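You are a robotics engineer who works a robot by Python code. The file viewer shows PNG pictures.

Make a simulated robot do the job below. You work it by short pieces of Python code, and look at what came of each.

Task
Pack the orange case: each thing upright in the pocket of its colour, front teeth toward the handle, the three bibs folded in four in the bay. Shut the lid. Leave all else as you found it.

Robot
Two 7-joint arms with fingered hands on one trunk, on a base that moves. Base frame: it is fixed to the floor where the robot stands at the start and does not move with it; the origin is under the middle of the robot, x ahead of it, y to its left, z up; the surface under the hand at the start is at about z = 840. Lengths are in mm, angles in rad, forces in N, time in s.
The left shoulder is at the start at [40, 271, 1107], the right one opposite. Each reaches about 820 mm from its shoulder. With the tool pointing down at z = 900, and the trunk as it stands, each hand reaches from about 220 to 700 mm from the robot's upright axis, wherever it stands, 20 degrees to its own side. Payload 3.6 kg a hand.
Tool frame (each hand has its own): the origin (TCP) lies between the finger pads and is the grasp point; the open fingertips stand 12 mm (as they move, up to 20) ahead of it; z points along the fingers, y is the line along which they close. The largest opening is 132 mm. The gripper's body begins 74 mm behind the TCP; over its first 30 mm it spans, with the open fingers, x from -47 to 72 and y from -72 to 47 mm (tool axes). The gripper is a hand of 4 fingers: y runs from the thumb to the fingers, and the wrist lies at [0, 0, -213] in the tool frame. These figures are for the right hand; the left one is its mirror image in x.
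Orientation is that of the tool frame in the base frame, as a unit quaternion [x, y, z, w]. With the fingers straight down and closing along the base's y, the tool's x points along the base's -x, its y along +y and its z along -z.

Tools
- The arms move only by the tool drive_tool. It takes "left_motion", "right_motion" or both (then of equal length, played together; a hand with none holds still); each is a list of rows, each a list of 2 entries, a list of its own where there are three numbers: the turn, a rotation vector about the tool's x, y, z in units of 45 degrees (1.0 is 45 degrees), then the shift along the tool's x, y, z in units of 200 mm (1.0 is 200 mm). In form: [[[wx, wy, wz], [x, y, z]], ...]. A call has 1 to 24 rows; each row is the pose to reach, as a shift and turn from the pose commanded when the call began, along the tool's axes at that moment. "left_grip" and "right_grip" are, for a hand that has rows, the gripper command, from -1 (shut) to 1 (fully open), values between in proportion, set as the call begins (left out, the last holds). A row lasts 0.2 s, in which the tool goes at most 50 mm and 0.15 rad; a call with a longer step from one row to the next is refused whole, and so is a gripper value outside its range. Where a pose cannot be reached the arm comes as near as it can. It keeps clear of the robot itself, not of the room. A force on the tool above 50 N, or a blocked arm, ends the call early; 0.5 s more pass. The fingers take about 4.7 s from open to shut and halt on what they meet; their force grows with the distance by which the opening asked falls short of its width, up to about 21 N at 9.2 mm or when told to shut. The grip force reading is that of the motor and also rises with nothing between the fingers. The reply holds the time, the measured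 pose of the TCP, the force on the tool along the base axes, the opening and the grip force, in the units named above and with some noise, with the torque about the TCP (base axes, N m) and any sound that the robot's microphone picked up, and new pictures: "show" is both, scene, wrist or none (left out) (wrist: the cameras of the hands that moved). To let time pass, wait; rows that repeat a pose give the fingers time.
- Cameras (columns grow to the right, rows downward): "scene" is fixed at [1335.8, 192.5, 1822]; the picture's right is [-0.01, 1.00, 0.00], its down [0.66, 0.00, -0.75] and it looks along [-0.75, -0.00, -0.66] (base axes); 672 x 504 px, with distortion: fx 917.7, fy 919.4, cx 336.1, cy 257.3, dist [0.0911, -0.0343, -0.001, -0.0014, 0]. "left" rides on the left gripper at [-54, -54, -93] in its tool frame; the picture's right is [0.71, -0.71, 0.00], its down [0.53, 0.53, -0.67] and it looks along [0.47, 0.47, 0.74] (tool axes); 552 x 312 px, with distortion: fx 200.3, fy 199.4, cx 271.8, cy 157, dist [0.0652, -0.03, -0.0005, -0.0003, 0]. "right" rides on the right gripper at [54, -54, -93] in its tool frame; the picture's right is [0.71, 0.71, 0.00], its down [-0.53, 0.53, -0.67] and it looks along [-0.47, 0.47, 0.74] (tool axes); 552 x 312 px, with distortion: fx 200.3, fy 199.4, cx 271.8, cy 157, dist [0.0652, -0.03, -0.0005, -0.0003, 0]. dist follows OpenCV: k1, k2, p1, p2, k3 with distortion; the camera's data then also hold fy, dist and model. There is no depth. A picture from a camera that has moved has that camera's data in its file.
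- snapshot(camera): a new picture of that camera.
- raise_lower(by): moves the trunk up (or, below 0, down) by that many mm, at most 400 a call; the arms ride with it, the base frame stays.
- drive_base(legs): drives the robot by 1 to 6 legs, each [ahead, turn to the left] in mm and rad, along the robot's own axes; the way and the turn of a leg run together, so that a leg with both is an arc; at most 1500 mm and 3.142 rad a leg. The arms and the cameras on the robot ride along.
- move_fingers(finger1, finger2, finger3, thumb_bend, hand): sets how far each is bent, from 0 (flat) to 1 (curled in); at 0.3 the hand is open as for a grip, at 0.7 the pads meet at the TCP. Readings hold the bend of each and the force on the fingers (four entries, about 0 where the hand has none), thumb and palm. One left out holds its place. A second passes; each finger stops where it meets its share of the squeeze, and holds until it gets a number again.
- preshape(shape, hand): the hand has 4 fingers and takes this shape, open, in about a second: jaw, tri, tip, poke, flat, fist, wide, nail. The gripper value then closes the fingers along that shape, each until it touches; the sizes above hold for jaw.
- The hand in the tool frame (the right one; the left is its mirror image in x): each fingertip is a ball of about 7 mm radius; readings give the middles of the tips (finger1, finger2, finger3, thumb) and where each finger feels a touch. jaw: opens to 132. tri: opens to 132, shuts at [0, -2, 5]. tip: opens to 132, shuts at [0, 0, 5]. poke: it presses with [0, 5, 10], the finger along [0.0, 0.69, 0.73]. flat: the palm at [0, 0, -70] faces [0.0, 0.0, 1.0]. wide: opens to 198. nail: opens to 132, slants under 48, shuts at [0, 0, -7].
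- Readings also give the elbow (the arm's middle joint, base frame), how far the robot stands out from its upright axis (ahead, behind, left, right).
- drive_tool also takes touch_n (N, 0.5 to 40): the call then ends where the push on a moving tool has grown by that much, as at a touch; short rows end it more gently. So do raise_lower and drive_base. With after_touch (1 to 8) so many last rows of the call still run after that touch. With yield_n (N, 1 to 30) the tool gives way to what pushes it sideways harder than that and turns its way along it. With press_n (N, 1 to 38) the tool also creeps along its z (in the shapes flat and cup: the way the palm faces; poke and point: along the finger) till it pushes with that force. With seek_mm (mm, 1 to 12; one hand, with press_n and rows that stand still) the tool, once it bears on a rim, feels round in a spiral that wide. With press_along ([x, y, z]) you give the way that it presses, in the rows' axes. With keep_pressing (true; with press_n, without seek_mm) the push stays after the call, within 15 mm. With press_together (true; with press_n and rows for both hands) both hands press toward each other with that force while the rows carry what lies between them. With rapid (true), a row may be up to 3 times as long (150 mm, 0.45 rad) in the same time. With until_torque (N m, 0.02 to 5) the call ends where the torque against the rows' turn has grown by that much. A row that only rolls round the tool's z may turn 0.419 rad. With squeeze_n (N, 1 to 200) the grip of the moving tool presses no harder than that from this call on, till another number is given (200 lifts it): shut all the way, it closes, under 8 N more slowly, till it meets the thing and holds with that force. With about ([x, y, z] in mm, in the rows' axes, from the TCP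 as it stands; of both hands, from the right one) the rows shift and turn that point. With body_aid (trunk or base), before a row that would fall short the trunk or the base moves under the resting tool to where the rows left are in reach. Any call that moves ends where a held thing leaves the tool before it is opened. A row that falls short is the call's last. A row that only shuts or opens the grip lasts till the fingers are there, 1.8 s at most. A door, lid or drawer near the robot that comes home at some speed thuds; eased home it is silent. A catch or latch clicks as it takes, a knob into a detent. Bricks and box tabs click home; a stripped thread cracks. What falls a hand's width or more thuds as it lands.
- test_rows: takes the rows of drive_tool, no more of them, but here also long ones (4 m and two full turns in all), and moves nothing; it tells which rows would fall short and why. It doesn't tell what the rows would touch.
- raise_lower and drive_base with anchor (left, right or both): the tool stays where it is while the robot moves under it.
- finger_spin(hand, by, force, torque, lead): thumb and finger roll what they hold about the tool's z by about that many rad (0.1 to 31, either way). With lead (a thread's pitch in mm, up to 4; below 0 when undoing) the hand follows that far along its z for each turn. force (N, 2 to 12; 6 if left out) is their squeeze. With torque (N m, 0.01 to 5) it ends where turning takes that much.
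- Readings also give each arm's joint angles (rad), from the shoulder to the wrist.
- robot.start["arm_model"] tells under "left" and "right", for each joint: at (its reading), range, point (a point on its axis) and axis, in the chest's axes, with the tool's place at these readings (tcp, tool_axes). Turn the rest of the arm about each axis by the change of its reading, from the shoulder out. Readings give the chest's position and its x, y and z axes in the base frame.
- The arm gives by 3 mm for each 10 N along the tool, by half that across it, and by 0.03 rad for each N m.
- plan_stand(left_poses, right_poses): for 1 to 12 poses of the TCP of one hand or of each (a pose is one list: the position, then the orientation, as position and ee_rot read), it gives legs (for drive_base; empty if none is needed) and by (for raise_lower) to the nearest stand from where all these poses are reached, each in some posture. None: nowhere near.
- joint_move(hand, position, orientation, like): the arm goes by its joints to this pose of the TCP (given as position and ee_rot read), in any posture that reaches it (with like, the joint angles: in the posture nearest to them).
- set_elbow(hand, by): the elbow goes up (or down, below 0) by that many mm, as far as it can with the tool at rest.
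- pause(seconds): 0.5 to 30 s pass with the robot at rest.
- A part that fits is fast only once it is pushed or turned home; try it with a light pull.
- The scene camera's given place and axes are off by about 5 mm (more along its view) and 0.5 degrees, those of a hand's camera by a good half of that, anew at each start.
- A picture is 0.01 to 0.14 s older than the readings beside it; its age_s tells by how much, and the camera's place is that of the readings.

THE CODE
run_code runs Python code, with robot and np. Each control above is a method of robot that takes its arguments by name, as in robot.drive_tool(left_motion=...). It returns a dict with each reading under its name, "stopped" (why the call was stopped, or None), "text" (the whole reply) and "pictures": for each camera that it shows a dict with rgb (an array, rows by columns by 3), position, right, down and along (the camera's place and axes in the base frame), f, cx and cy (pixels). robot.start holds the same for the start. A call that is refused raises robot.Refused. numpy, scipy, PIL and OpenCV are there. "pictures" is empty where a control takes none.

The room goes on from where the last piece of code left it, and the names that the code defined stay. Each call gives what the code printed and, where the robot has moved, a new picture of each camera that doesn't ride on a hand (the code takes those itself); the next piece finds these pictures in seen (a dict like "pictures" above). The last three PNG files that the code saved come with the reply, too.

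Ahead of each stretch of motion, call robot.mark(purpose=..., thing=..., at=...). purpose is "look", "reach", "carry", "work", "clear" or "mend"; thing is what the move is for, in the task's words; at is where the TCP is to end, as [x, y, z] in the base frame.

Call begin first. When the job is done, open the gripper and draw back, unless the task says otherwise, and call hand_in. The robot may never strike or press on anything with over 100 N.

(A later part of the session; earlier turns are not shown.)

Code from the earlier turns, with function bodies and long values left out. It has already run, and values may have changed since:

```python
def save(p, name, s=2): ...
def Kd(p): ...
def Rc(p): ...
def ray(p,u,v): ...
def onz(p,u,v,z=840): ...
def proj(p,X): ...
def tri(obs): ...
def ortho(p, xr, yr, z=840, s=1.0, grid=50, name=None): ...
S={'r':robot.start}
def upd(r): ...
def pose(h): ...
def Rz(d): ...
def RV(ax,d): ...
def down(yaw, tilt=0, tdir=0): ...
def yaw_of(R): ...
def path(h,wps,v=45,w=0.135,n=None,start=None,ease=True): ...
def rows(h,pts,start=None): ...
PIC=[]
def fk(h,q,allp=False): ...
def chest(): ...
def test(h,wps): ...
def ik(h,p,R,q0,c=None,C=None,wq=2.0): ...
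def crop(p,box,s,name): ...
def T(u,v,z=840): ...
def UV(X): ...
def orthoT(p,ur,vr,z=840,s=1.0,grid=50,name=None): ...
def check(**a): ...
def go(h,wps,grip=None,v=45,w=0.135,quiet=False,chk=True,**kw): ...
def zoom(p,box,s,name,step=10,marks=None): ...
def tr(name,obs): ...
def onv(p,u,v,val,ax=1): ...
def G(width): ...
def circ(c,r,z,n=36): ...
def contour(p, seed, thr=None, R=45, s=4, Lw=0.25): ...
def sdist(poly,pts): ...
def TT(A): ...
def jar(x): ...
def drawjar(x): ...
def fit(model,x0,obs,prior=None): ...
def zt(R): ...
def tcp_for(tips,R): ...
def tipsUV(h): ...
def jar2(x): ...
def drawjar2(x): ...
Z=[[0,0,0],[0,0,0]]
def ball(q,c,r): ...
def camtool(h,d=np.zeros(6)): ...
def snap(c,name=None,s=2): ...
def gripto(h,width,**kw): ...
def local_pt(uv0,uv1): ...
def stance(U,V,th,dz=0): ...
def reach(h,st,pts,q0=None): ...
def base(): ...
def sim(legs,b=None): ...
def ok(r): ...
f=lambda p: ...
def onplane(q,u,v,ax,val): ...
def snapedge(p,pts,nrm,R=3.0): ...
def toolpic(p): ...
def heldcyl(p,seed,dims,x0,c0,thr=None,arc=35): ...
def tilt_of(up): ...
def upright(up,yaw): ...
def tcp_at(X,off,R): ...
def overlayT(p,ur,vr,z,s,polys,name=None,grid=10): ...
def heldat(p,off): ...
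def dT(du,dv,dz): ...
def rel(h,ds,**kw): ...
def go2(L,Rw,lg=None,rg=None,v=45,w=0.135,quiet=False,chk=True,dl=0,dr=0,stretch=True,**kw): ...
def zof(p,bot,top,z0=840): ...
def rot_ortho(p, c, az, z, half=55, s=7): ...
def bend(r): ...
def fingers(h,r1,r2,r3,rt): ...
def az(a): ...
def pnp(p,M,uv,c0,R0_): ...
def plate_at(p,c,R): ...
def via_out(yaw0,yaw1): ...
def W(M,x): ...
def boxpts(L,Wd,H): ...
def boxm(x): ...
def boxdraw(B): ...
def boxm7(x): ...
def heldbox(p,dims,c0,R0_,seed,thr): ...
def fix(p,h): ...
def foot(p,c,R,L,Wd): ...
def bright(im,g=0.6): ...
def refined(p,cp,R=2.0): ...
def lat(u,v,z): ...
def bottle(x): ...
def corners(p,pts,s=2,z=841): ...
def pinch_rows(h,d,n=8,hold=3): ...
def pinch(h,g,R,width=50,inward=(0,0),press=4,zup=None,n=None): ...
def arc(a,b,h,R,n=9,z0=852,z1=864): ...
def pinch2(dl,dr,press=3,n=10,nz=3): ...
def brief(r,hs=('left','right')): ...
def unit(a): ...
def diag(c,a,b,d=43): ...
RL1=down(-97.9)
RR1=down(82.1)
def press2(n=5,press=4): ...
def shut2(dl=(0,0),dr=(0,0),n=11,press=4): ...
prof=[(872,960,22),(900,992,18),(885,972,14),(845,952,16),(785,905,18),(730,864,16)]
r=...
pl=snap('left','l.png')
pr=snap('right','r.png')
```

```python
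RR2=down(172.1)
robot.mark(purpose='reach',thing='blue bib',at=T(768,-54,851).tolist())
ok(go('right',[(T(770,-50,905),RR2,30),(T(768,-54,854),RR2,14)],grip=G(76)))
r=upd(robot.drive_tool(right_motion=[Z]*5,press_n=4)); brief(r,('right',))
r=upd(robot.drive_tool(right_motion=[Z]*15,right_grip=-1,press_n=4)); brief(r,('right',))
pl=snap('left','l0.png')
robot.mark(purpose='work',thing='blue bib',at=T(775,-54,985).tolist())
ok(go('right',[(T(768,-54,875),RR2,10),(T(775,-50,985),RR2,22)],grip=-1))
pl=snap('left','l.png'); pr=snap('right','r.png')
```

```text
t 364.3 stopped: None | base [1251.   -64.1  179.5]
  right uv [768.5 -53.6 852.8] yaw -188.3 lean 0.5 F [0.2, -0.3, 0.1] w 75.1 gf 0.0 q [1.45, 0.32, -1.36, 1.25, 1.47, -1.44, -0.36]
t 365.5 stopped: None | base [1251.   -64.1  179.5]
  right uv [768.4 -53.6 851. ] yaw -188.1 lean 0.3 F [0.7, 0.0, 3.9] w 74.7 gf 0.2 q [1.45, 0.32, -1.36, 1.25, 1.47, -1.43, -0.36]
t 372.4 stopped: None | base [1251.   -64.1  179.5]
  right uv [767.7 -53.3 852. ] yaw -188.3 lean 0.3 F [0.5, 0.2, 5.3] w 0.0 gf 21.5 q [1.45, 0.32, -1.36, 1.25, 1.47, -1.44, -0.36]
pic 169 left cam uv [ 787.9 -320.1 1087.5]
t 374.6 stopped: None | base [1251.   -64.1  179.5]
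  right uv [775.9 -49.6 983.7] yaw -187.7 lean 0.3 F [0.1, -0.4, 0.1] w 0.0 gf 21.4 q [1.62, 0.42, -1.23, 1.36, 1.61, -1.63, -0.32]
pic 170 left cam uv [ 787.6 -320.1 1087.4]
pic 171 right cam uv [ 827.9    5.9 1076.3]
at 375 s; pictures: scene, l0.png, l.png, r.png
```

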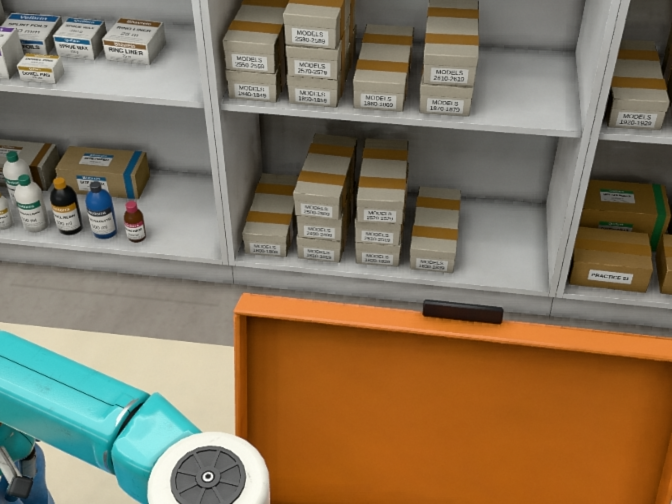

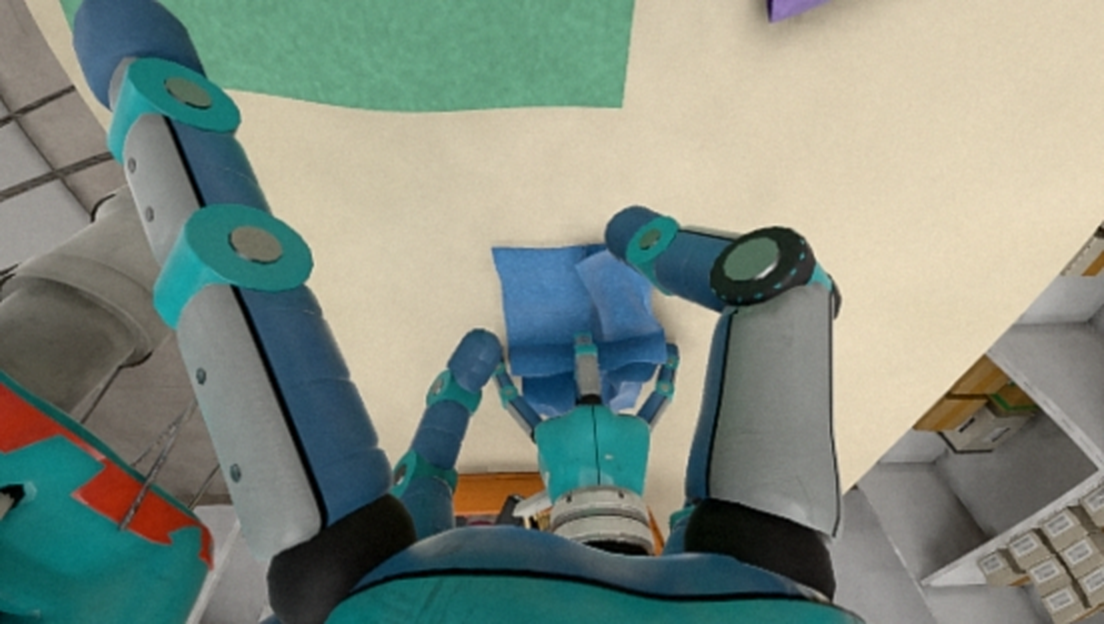

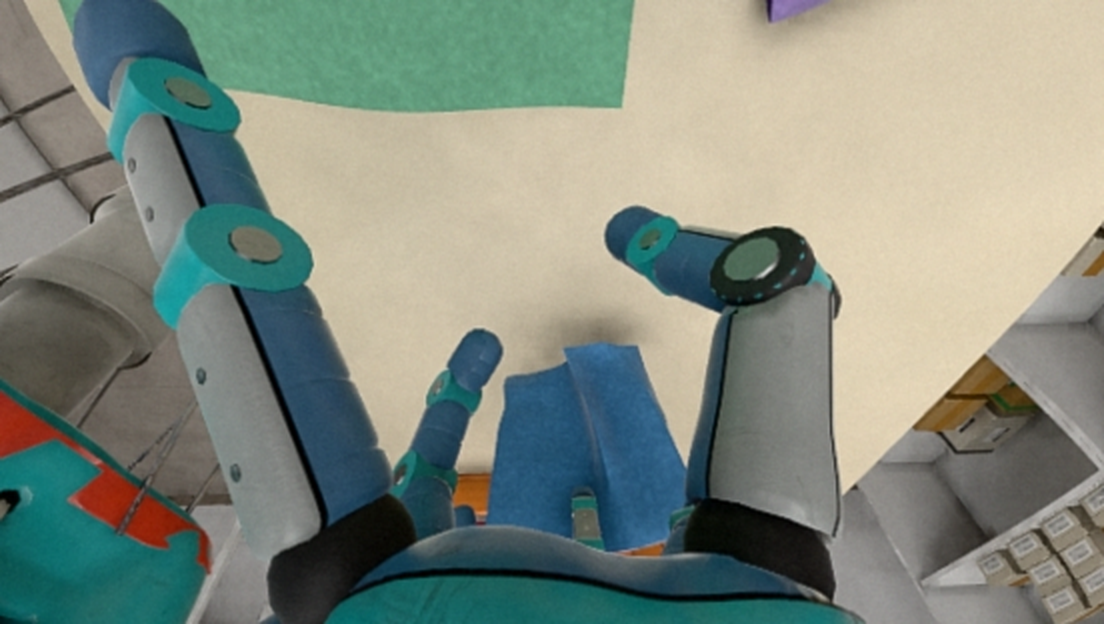

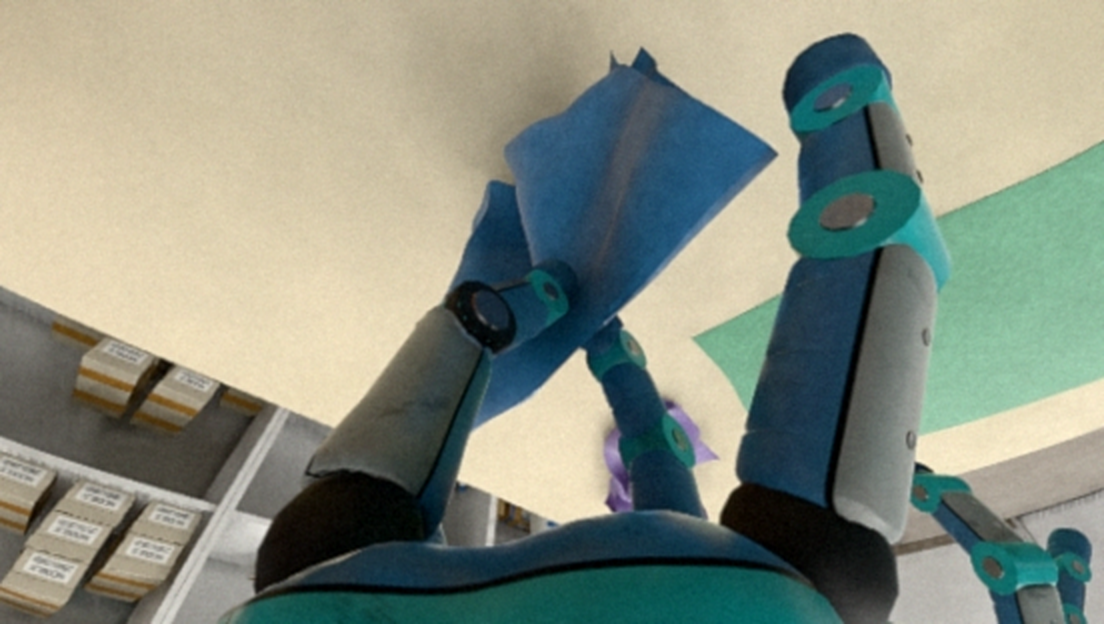

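```python
RB=down(262.1); TD=172.1
robot.mark(purpose='carry',thing='blue bib',at=T(850,515,895).tolist())
wp=[(T(800,30,1045),down(185)),(T(830,330,1055),down(235)),(T(800,505,1030),down(262.1,10,TD))]
print(test('right',wp+[(T(785,515,965),down(262.1,15,TD)),(T(855,515,897),down(262.1,50,TD))]))
ok(go('right',wp,grip=-1))
pr=snap('right','r.png')
orthoT(pr,(700,1040),(380,660),884,2.5,20,'c.png')
```

```text
right hand would fall short: row 4 (row 4: joint 7 at its end (1 is at the shoulder); short by 34.0 mm and 0.035 rad; another posture of the arm reaches the last pose; with body_aid the robot looks for a place from which the rows are in reach)
{'stopped': None, 'text': 'right hand would fall short: row 4 (row 4: joint 7 at its end (1 is at the shoulder); short by 34.0 mm and 0.035 rad; another posture of the arm reaches the last pose; with body_aid the robot looks for a place from which the rows are in reach)\nright fingertips at the last pose, as now bent (base frame): [[926.0, 467.0, 892.0], [923.0, 391.0, 882.0], [905.0, 318.0, 892.0], [914.0, 392.0, 892.0]]', 'right hand would fall short': 'row 4 (row 4: joint 7 at its end (1 is at the shoulder); short by 34.0 mm and 0.035 rad; another posture of the arm reaches the last pose; with body_aid the robot looks for a place from which the rows are in reach)', 'right fingertips at the last pose, as now bent (base frame)': [[926.0, 467.0, 892.0], [923.0, 391.0, 882.0], [905.0, 318.0, 892.0], [914.0, 392.0, 892.0]], 'pictures': {}}
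t 379.1 stopped: None | base [1251.   -64.1  179.5]
  right uv [ 800.5  504.9 1028.1] yaw -98.0 lean 10.1 F [-0.2, -0.3, 0.2] w 0.0 gf 21.2 q [0.84, 1.61, -0.61, 1.49, 1.65, -1.56, -3.01]
pic 172 right cam uv [ 762.1  557.  1128.9]
at 379 s; pictures: scene, r.png, c.png
```

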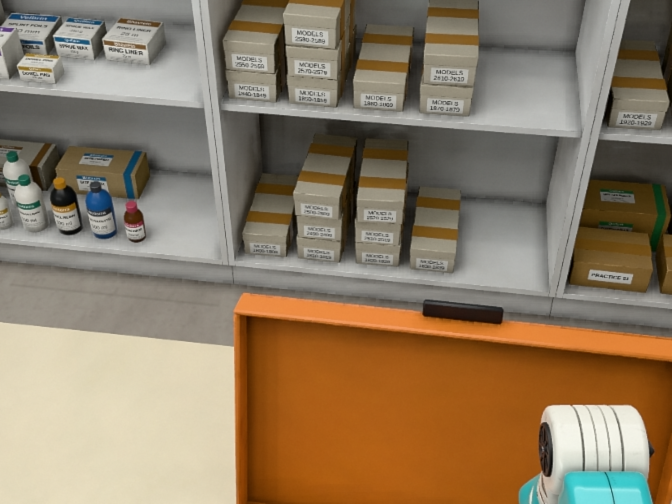

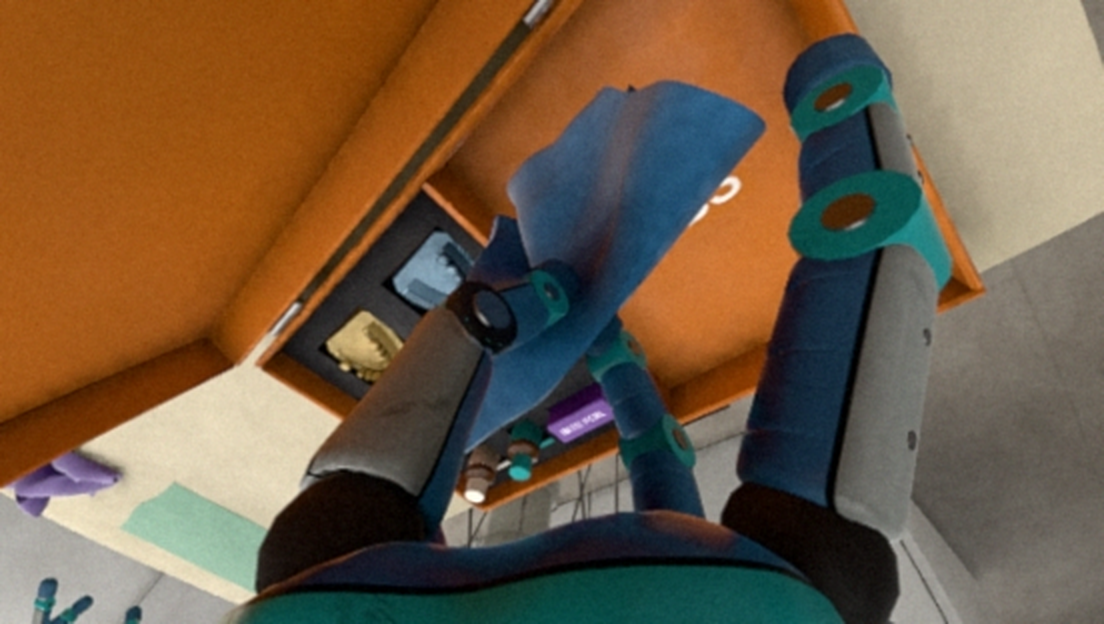

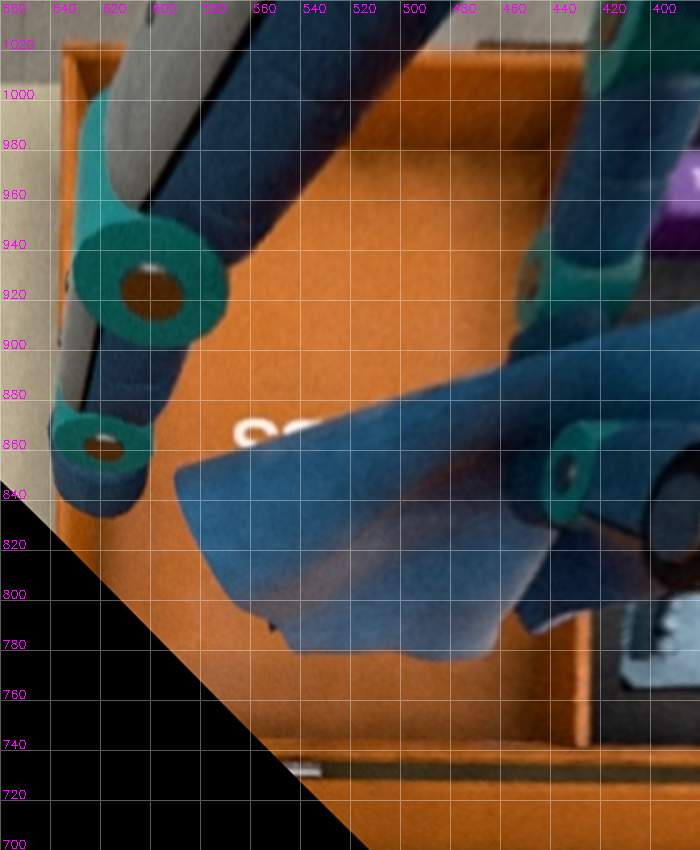

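```python
def Rlay(yaw,tilt): return down(yaw,tilt,yaw-90)   # lean about tool x, wrist toward tool +y
for yaw in (262,256,250,244):
    wp=[(T(790,526,965),Rlay(yaw,12)),(T(815,526,940),Rlay(yaw,25)),(T(858,526,900),Rlay(yaw,50))]
    pts=path('right',wp,20); res=robot.test_rows(right_motion=rows('right',pts))
    print(yaw,len(pts),res['text'][:200])
```

```text
262 9 right hand would fall short: row 1, 2, 3, 4, 5 (row 1: joint 7 at its end (1 is at the shoulder); short by 9.0 mm and 0.017 rad; another posture of the arm reaches the last pose; with body_aid the rob
256 9 every row is in reach
right fingertips at the last pose, as now bent (base frame): [[937.0, 476.0, 897.0], [927.0, 401.0, 886.0], [901.0, 330.0, 897.0], [919.0, 403.0, 896.0]]
250 9 every row is in reach
right fingertips at the last pose, as now bent (base frame): [[945.0, 474.0, 897.0], [927.0, 401.0, 886.0], [894.0, 333.0, 897.0], [919.0, 403.0, 896.0]]
244 9 every row is in reach
right fingertips at the last pose, as now bent (base frame): [[952.0, 471.0, 897.0], [926.0, 400.0, 886.0], [887.0, 336.0, 897.0], [919.0, 404.0, 896.0]]
at 380 s; pictures: scene
```

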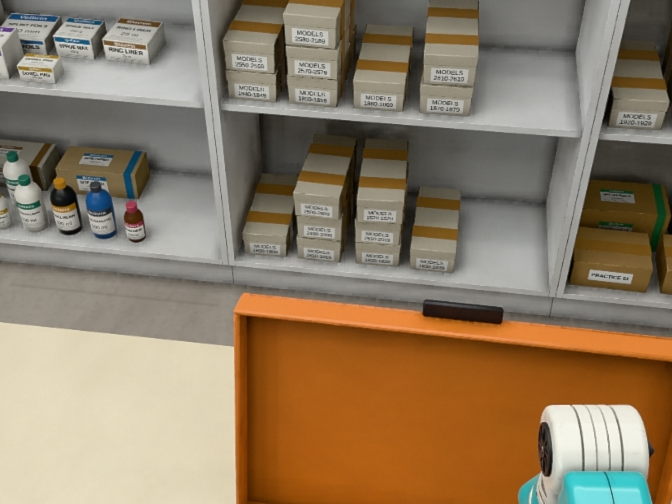

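```python
wp=[(T(785,529,968),Rlay(256,12),18),(T(812,529,942),Rlay(256,25),14),(T(858,528,899),Rlay(256,50),14)]
r=go('right',wp,grip=-1,touch_n=None) if False else go('right',wp,grip=-1); ok(r)
pr=snap('right','r.png'); print(tipsUV('right').round(0))
```

```text
t 383.0 stopped: None | base [1251.   -64.2  179.5]
  right uv [858.4 526.6 898.7] yaw -104.1 lean 49.5 F [0.0, -0.3, 0.1] w 0.0 gf 20.6 q [0.66, 2.0, -1.42, 2.02, -0.41, -0.23, -0.86]
pic 173 right cam uv [ 898.6  574.6 1001.3]
[[864. 602. 895.]
 [863. 526. 886.]
 [848. 452. 896.]
 [854. 527. 896.]]
at 383 s; pictures: scene, r.png
```

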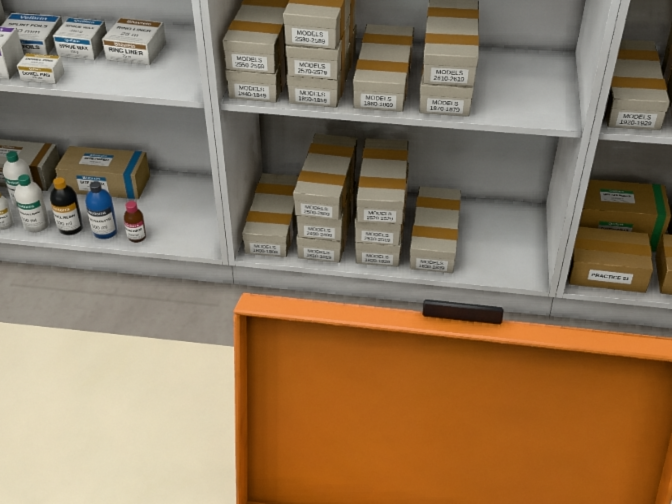

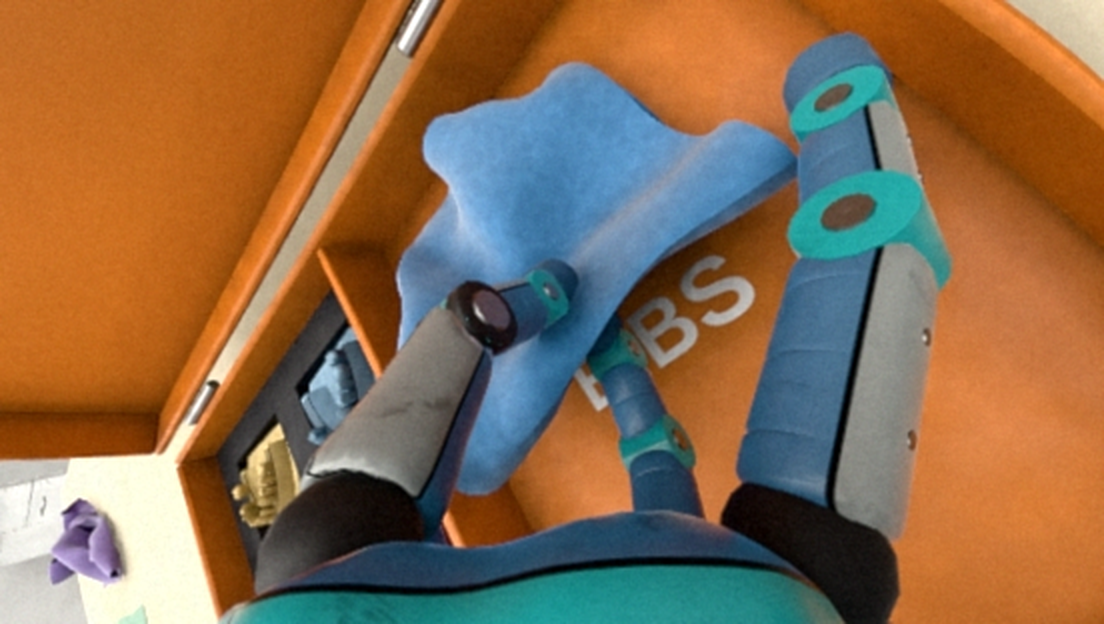

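```python
ok(go('right',[(T(882,527,885),Rlay(256,50),10),(T(897,526,874),Rlay(256,50),8)],grip=-1))
pr=snap('right','r0.png')
robot.mark(purpose='clear',thing='blue bib',at=T(860,500,1040).tolist())
gripto('right',26)
ok(go('right',[(T(925,524,884),Rlay(256,50),10),(T(940,522,915),Rlay(256,45),16),(T(850,545,1030),Rlay(240,8),30)]))
pr=snap('right','r.png')
orthoT(pr,(720,1020),(400,660),856,2.5,20,'c.png')
```

```text
t 384.7 stopped: None | base [1251.   -64.1  179.5]
  right uv [896.8 526.8 874.1] yaw -104.4 lean 49.9 F [-0.2, -0.2, 0.2] w 0.0 gf 21.2 q [0.66, 2.02, -1.58, 2.07, -0.83, -0.34, -0.5]
pic 174 right cam uv [937.9 574.9 976.2]
t 386.8 stopped: None | base [1251.   -64.2  179.5]
  right uv [896.9 526.6 874.3] yaw -104.3 lean 49.7 F [-0.5, -0.5, 1.9] w 24.1 gf 0.0 q [0.66, 2.02, -1.58, 2.07, -0.82, -0.34, -0.5]
t 389.9 stopped: None | base [1251.   -64.1  179.5]
  right uv [ 850.5  544.5 1030.1] yaw -120.2 lean 8.5 F [0.0, -0.4, 0.2] w 25.9 gf 0.1 q [-0.51, 2.56, -0.23, 1.46, -0.37, 0.91, -0.08]
pic 175 right cam uv [ 832.1  608.1 1130.3]
at 390 s; pictures: scene, r0.png, r.png, c.png
```

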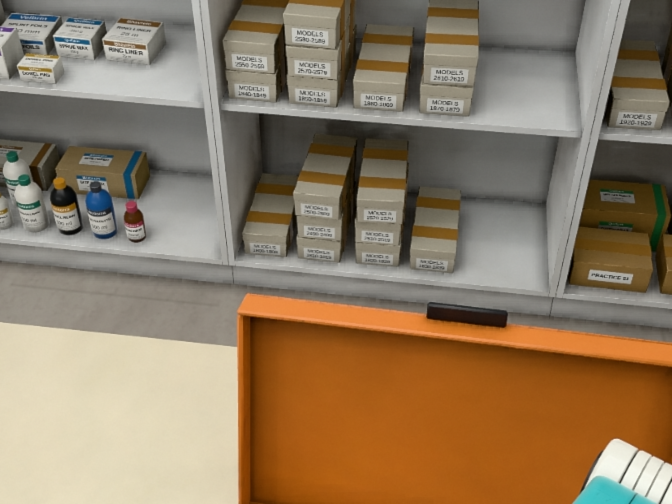

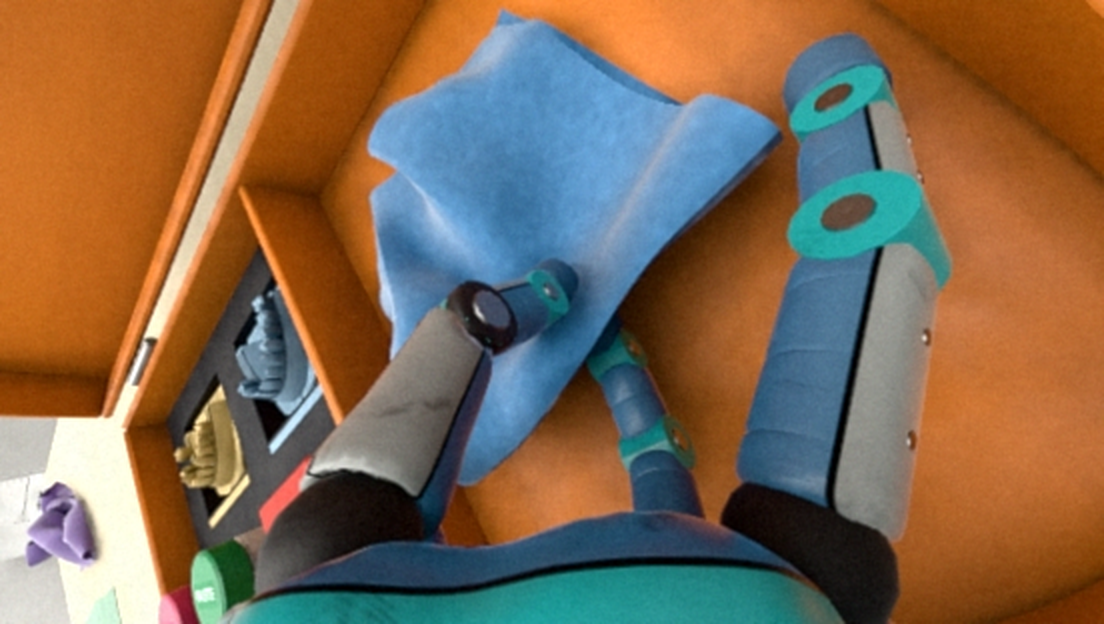

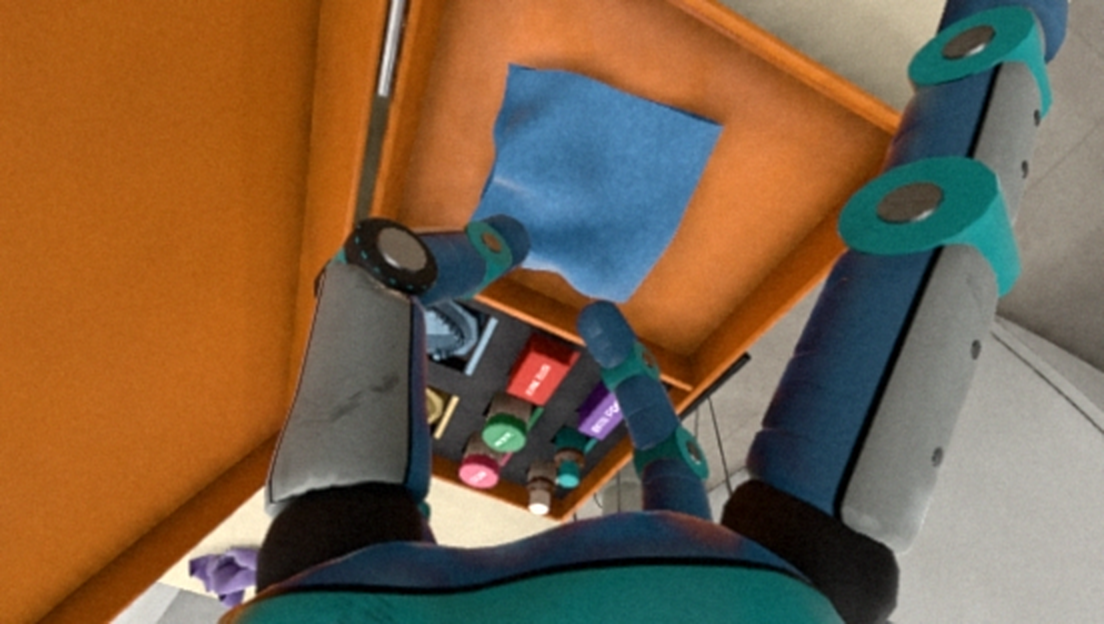

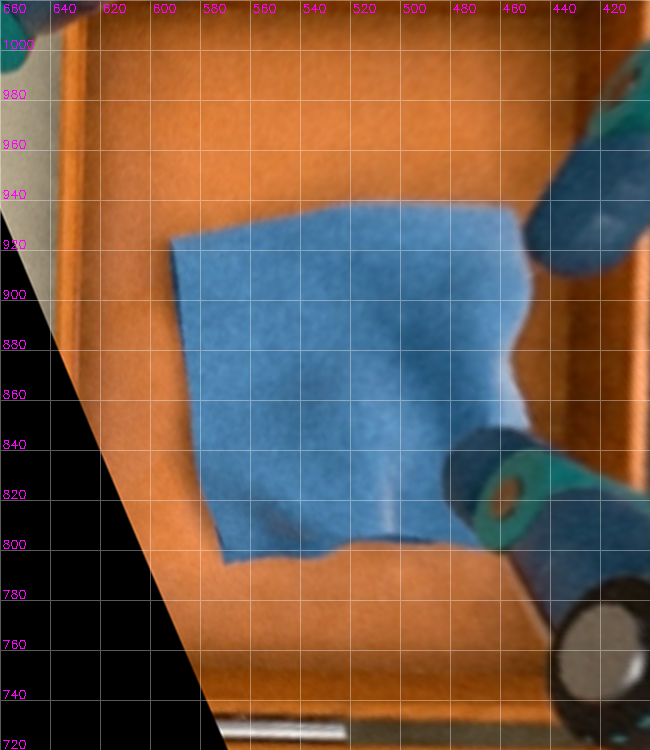

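```python
print('elbow',UV(S['r']['right_elbow']),S['r']['right_joint angles'])
print([ (j['range']) for j in robot.start['arm_model']['right']['joints']] if 'joints' in robot.start['arm_model']['right'] else robot.start['arm_model']['right'])
print('wall +v top', corners(pr,[(690,0),(897,113)],z=884),'divider',corners(pr,[(480,298),(688,388)],z=884))
print('before', corners(PIC[172],[(985,291),(845,0),(425,187)],z=884))
```

```text
elbow [1111.6  406.6 1361.1] [-0.508, 2.559, -0.229, 1.463, -0.367, 0.906, -0.079]
{'at': [2.46737, 0.47665, -1.69594, 1.0259, 2.46318, -1.74638, -0.53145], 'range': [[-1.15192, 2.96706], [-0.40143, 2.56563], [-2.56563, 2.56563], [0.03491, 2.51327], [-2.86234, 2.86234], [-2.00713, 2.00713], [-3.00197, 3.00197]], 'point': [[19.1, -214.6, 1.4], [31.7, -272.1, 35.7], [89.1, -266.5, 109.3], [229.3, -225.8, 274.4], [287.0, -161.0, 316.8], [383.9, 4.2, 357.7], [387.4, 4.4, 302.8]], 'axis': [[-0.0002, -0.9554, 0.2955], [0.7816, -0.1844, -0.5958], [0.614, 0.0594, 0.7871], [-0.7618, 0.3054, 0.5712], [0.4948, 0.8436, 0.2088], [0.8555, -0.515, 0.0534], [0.0638, 0.0025, -0.998]], 'slides': [False, False, False, False, False, False, False], 'tcp': [397.5, 4.8, 145.3], 'tool_axes': [[-0.9979, 0.0096, -0.0637], [0.0095, 1.0, 0.0031], [0.0638, 0.0025, -0.998]]}
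wall +v top [[868.4 630.7]
 [988.5 631.7]] divider [[ 829.5  425.2]
 [1014.8  419.6]]
before [[1022.3  635. ]
 [ 827.6  638.7]
 [ 744.   426.6]]
at 390 s; pictures: none, as the robot has not moved
```

```python
robot.mark(purpose='reach',thing='green bib',at=T(887,-293,1010).tolist())
Lw=[(T(716,-313,1030),down(-127.4),30)]
Rw=[(T(850,300,1070),down(236),45),(T(824,-100,1040),down(232.6),45)]
r=go2(Lw,Rw,lg=G(54),rg=G(54)); ok(r)
print('elbow',UV(S['r']['right_elbow']))
pl=snap('left','l.png')
```

```text
Traceback (most recent call last):
  File "code146", line 4, in <module>
    r=go2(Lw,Rw,lg=G(54),rg=G(54)); ok(r)
  File "code45", line 8, in go2
    check(left_motion=rows('left',[pl[i] for i in idx]),right_motion=rows('right',[pr[i] for i in idx]))
    ~~~~~^^^^^^^^^^^^^^^^^^^^^^^^^^^^^^^^^^^^^^^^^^^^^^^^^^^^^^^^^^^^^^^^^^^^^^^^^^^^^^^^^^^^^^^^^^^^^^^
  File "code10", line 4, in check
    if 'every row is in reach' not in t.split('\n')[0] or 'fall short' in t: raise RuntimeError(t.split('fingertips')[0])
                                                                             ^^^^^^^^^^^^^^^^^^^^^^^^^^^^^^^^^^^^^^^^^^^^
RuntimeError: right hand would fall short: row 9, 10, 11, 12, 13, 14, 15 (row 9: joint 1, 2 at its end (1 is at the shoulder); short by 27.0 mm and 0.0 rad; another posture of the arm reaches the last pose; with body_aid the robot looks for a place from which the rows are in reach)
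left
at 390 s; pictures: scene
```

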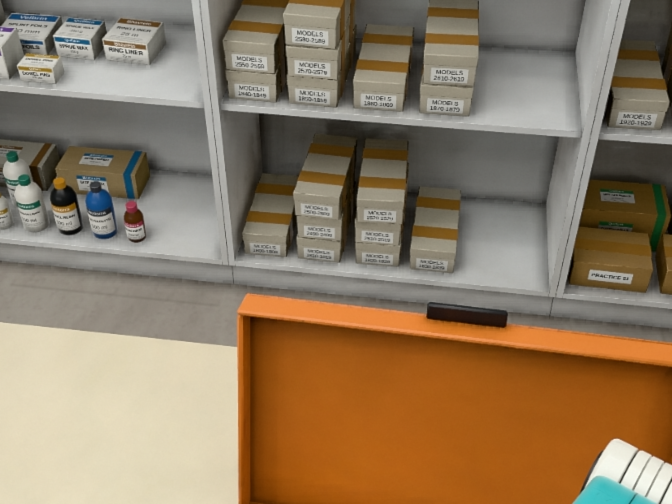

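```python
q0=np.array(S['r']['right_joint angles']); c,C=chest()
for tgt,yaw in (((824,-100,1060),232.6),((880,60,1090),232.6)):
    q1,e=ik('right',T(*tgt),down(yaw),np.array([1.7,0.5,-1.2,1.5,1.7,-1.7,-1.2])); print(q1.round(2),e)
    for s in np.linspace(0,1,11):
        a,b=fk('right',q0+(q1-q0)*s); p=c+C@a; z=(C@b)[:,2]
        print(round(s,1),UV(p),'z axis',UV(z*100).round(0))
```

```text
[ 1.8  0.3 -1.2  1.4  1.7 -1.7 -1.2] 0.009467581701867534
0.0 [ 852.4  544.9 1031.4] z axis [-14.   6. -99.]
0.1 [ 800.2  573.5 1069.5] z axis [-59.  -4. -81.]
0.2 [ 762.7  611.5 1098.7] z axis [-86.  -0. -52.]
0.3 [ 731.   640.6 1095.8] z axis [-95.  12. -30.]
0.4 [ 689.   632.9 1058.9] z axis [-94.  23. -26.]
0.5 [ 633.4  565.5 1010. ] z axis [-90.  22. -37.]
0.6 [583.6 435.4 977.5] z axis [-83.   7. -55.]
0.7 [570.5 265.8 976.7] z axis [-69. -15. -71.]
0.8 [ 614.3   97.1 1001. ] z axis [-45. -30. -84.]
0.9 [ 708.3  -31.4 1032.9] z axis [-18. -26. -95.]
1.0 [ 824. -100. 1060.] z axis [  -0.   -0. -100.]
[ 1.7  0.9 -1.1  1.9  1.9 -1.8 -1.1] 0.015602392990702816
0.0 [ 852.4  544.9 1031.4] z axis [-14.   6. -99.]
0.1 [ 799.3  546.9 1066.6] z axis [-55.  -7. -83.]
0.2 [ 759.3  560.4 1105.4] z axis [-83.  -6. -56.]
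0.3 [ 731.6  574.9 1124.7] z axis [-94.   4. -34.]
0.4 [ 705.6  569.7 1114.9] z axis [-95.  14. -27.]
0.5 [ 676.5  524.  1085.5] z axis [-92.  15. -35.]
0.6 [ 654.5  431.4 1057. ] z axis [-86.   4. -51.]
0.7 [ 659.9  307.3 1044.9] z axis [-71. -15. -69.]
0.8 [ 706.8  184.1 1050.8] z axis [-47. -29. -83.]
0.9 [ 788.6   95.9 1067.4] z axis [-20. -25. -95.]
1.0 [ 880.   60. 1090.] z axis [   0.   -0. -100.]
at 390 s; pictures: none, as the robot has not moved
```

```python
robot.mark(purpose='reach',thing='green bib',at=T(824,-100,1040).tolist())
r=upd(robot.set_elbow(hand='right',by=-110)); brief(r,('right',)); print(UV(r['right_elbow']))
Rw=[(T(860,300,1050),down(236),45),(T(824,-100,1030),down(232.6),45)]
print(test('right',Rw)['text'][:300])
```

```text
t 392.0 stopped: None | base [1251.   -64.2  179.5]
  right uv [ 851.1  544.7 1029. ] yaw -120.2 lean 8.6 F [0.2, -0.3, 0.0] w 25.9 gf 0.1 q [-0.94, 2.05, 0.84, 1.44, -1.21, 1.31, 0.37]
[1167.7  497.1 1265. ]
right hand would fall short: row 2 (row 2: joint 1, 2 at its end (1 is at the shoulder); short by 284.0 mm and 0.035 rad; another posture of the arm reaches the last pose; with body_aid the robot looks for a place from which the rows are in reach)
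right hand would fall short: row 2 (row 2: joint 1, 2 at its end (1 is at the shoulder); short by 284.0 mm and 0.035 rad; another posture of the arm reaches the last pose; with body_aid the robot looks for a place from which the rows are in reach)
right fingertips at the last pose, as now bent (base
at 392 s; pictures: scene
```

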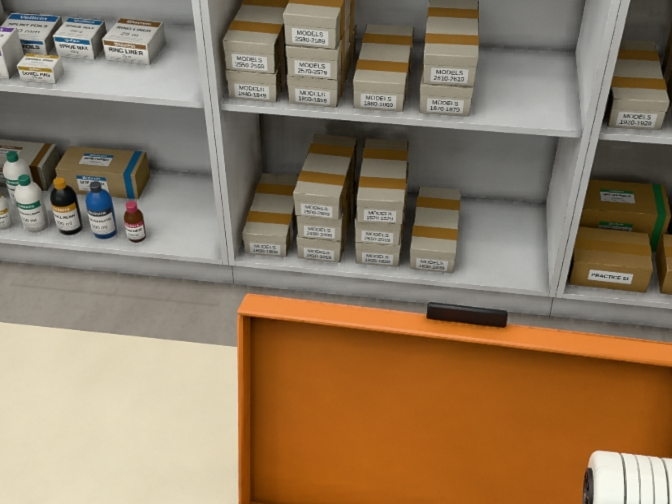

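```python
q0=np.array(S['r']['right_joint angles']); c,C=chest()
def handpts(q,h='right'):
    a,b=fk(h,q); p=c+C@a; Rm=C@b
    loc=np.array([[0,0,12],[103,0,0],[-103,0,0],[0,45,12],[0,-45,12],[82,-82,-93],[0,0,-213],[0,0,-100]],float)
    return np.array([UV(p+Rm@l) for l in loc])
def clearance(P):
    lid=(P[:,0]-(734-0.36*(P[:,2]-890)))*0.94           # in front of the lid's rim plane
    lid=np.maximum.reduce([lid,P[:,2]-1175,165-P[:,1]])
    return min(lid.min(),(P[:,2]-915).min())
def legs(qs,n=12):
    out=[]
    for a,b in zip(qs[:-1],qs[1:]):
        PP=[handpts(a+(b-a)*s) for s in np.linspace(0,1,n)]
        tc=np.array([P[0] for P in PP]); d=tc[-1]-tc[0]; dev=np.linalg.norm(np.cross(tc-tc[0],d),axis=1).max()/np.linalg.norm(d)
        out.append((round(min(clearance(P) for P in PP)),round(dev),round(max(P[:,0].max() for P in PP)),round(tc[:,2].max())))
    return out
for tgt,yaw in (((824,-100,1060),232.6),((880,60,1090),232.6),((900,250,1090),232.6),((900,400,1090),236)):
    for seed in ([1.7,0.5,-1.2,1.5,-1.44,1.7,1.9],[1.0,1.4,-0.7,1.8,-1.4,1.6,0.8]):
        q1,e=ik('right',T(*tgt),down(yaw),np.array(seed)); print(tgt,np.round(q1,2).tolist(),round(e,1),legs([q0,q1]))
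```

```text
(824, -100, 1060) [1.79, 0.34, -1.17, 1.35, -1.4, 1.71, 1.91] 0.0 [(-42, 138, 970, 1048)]
(824, -100, 1060) [1.71, 0.3, -1.04, 1.34, -1.52, 1.82, 1.92] 0.0 [(-46, 142, 978, 1048)]
(880, 60, 1090) [1.68, 0.86, -1.06, 1.94, -1.25, 1.76, 2.0] 0.0 [(38, 69, 955, 1078)]
(880, 60, 1090) [1.62, 0.83, -0.97, 1.94, -1.29, 1.83, 2.03] 0.0 [(37, 69, 960, 1078)]
(900, 250, 1090) [1.53, 1.5, -1.03, 2.14, -1.16, 1.72, 1.55] 0.0 [(97, 22, 951, 1078)]
(900, 250, 1090) [1.3, 1.41, -0.74, 2.13, -1.21, 1.86, 1.6] 0.0 [(97, 26, 952, 1078)]
(900, 400, 1090) [1.55, 1.83, -1.25, 1.95, -1.2, 1.69, 0.94] 0.0 [(97, 23, 945, 1078)]
(900, 400, 1090) [1.01, 1.79, -0.65, 1.92, -1.22, 1.77, 0.96] 0.0 [(97, 22, 945, 1078)]
at 392 s; pictures: none, as the robot has not moved
```

```python
r=upd(robot.joint_move(hand='right',position=T(900,250,1090).tolist(),orientation=down(232.6).as_quat().tolist(),like=[1.53,1.5,-1.03,2.14,-1.16,1.72,1.55])); brief(r,('right',)); ok(r)
r=go2([(T(716,-313,1040),down(-127.4),30)],[(T(824,-100,1040),down(232.6),45)],lg=G(54),rg=G(54)); ok(r)
pl=snap('left','l0.png')
r=upd(robot.drive_base(legs=[[0,np.radians(25.5)]])); brief(r)
pl=snap('left','l.png'); pr=snap('right','r.png')
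```

```text
t 397.2 stopped: None | base [1251.   -64.2  179.5]
  right uv [ 899.5  250.3 1089.7] yaw -127.5 lean 0.2 F [0.1, -0.2, 0.0] w 25.9 gf 0.1 q [1.49, 1.49, -0.99, 2.14, -1.17, 1.74, 1.56]
t 399.6 stopped: None | base [1251.   -64.2  179.5]
  left uv [ 716.4 -312.9 1040.6] yaw -127.4 lean 0.1 F [-0.8, 1.2, -1.4] w 54.8 gf 0.1 q [1.57, 0.95, -1.19, 1.4, -1.44, 1.71, 0.28]
  right uv [ 825.1 -100.1 1040.5] yaw -127.4 lean 0.0 F [0.3, -0.2, 0.2] w 53.3 gf 0.0 q [1.79, 0.35, -1.23, 1.38, -1.38, 1.65, 1.92]
pic 176 left cam uv [ 637.3 -337.8 1133.4]
t 401.7 stopped: None | base [1245.1  -40.  -154.2]
  left uv [ 871.6 -501.3 1040.4] yaw -101.3 lean 0.1 F [-0.8, 0.1, -1.3] w 54.8 gf 0.1 q [1.57, 0.95, -1.19, 1.4, -1.44, 1.71, 0.28]
  right uv [ 876.1 -262.1 1040.5] yaw -101.6 lean 0.1 F [0.4, -0.2, 0.2] w 53.3 gf 0.1 q [1.79, 0.35, -1.23, 1.38, -1.38, 1.65, 1.92]
pic 177 left cam uv [ 810.3 -558.2 1133.3]
pic 178 right cam uv [ 823.9 -206.5 1133.4]
at 402 s; pictures: scene, l0.png, l.png, r.png
```

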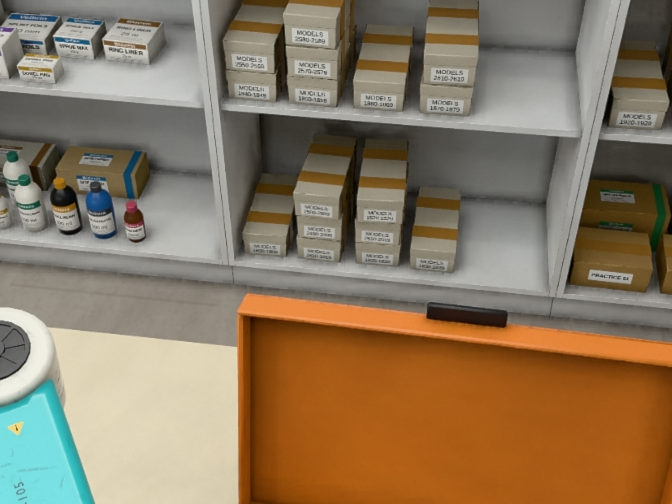

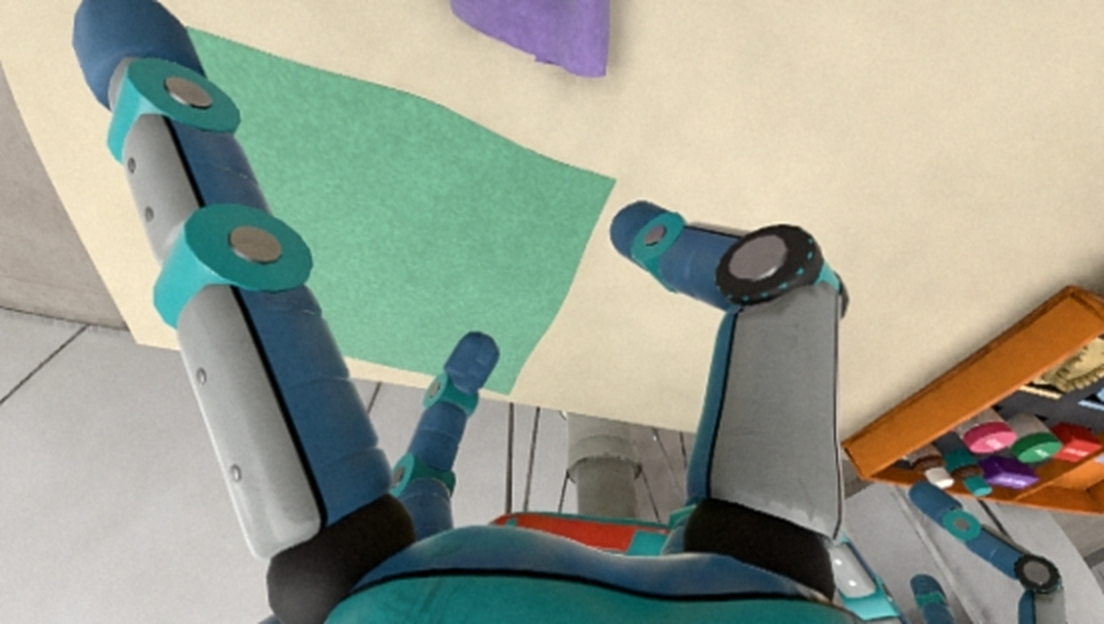

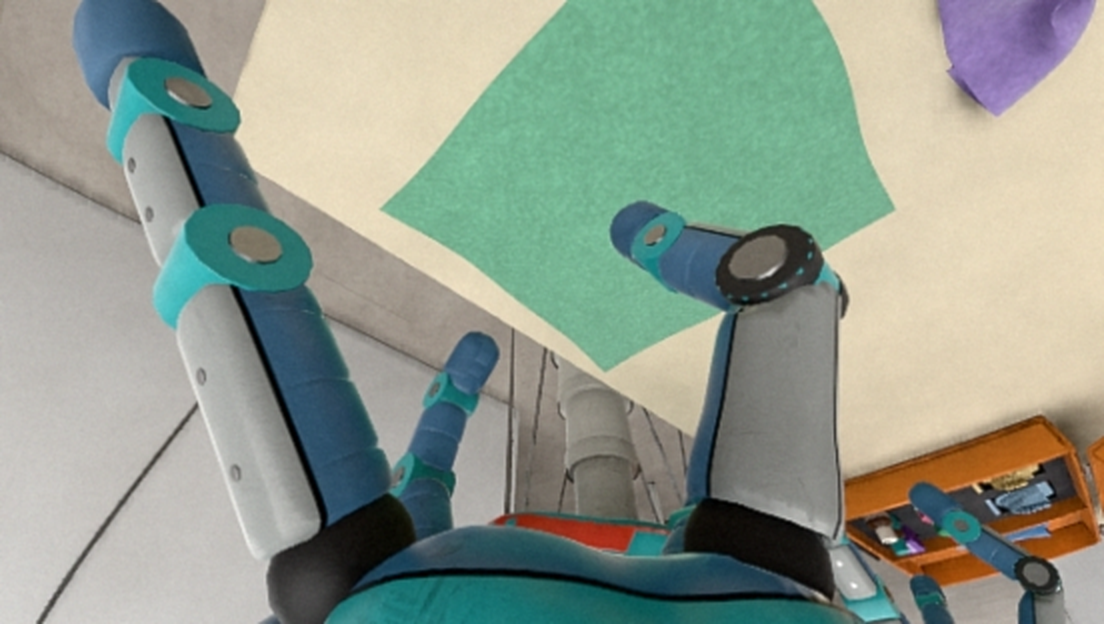

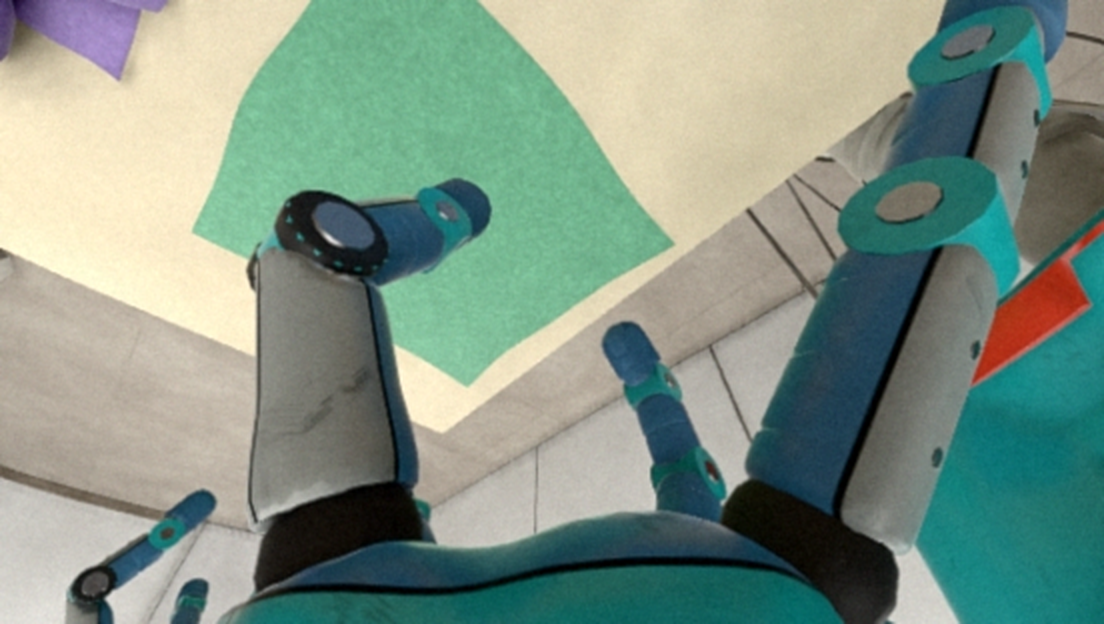

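```python
print('L',corners(pl,[(381,209),(607,372),(895,209),(480,92),(540,28),(700,325),(845,60)],z=841))
print('R',corners(pr,[(193,231),(469,386),(675,243),(245,95),(570,100),(490,10)],z=841))
orthoT(pl,(680,1060),(-600,-220),841,2.2,20,'a.png'); orthoT(pr,(680,1060),(-600,-220),841,2.2,20,'b.png')
```

```text
L [[1008.3 -552.8]
 [1025.2 -271.6]
 [ 744.3 -253.2]
 [ 889.2 -542.9]
 [ 838.5 -535.9]
 [ 914.2 -257.1]
 [ 727.9 -385.1]]
R [[ 726.6 -522. ]
 [1007.2 -545.6]
 [1027.2 -270. ]
 [ 728.2 -387.6]
 [ 885.5 -250. ]
 [ 819.2 -247.3]]
at 402 s; pictures: a.png, b.png
```

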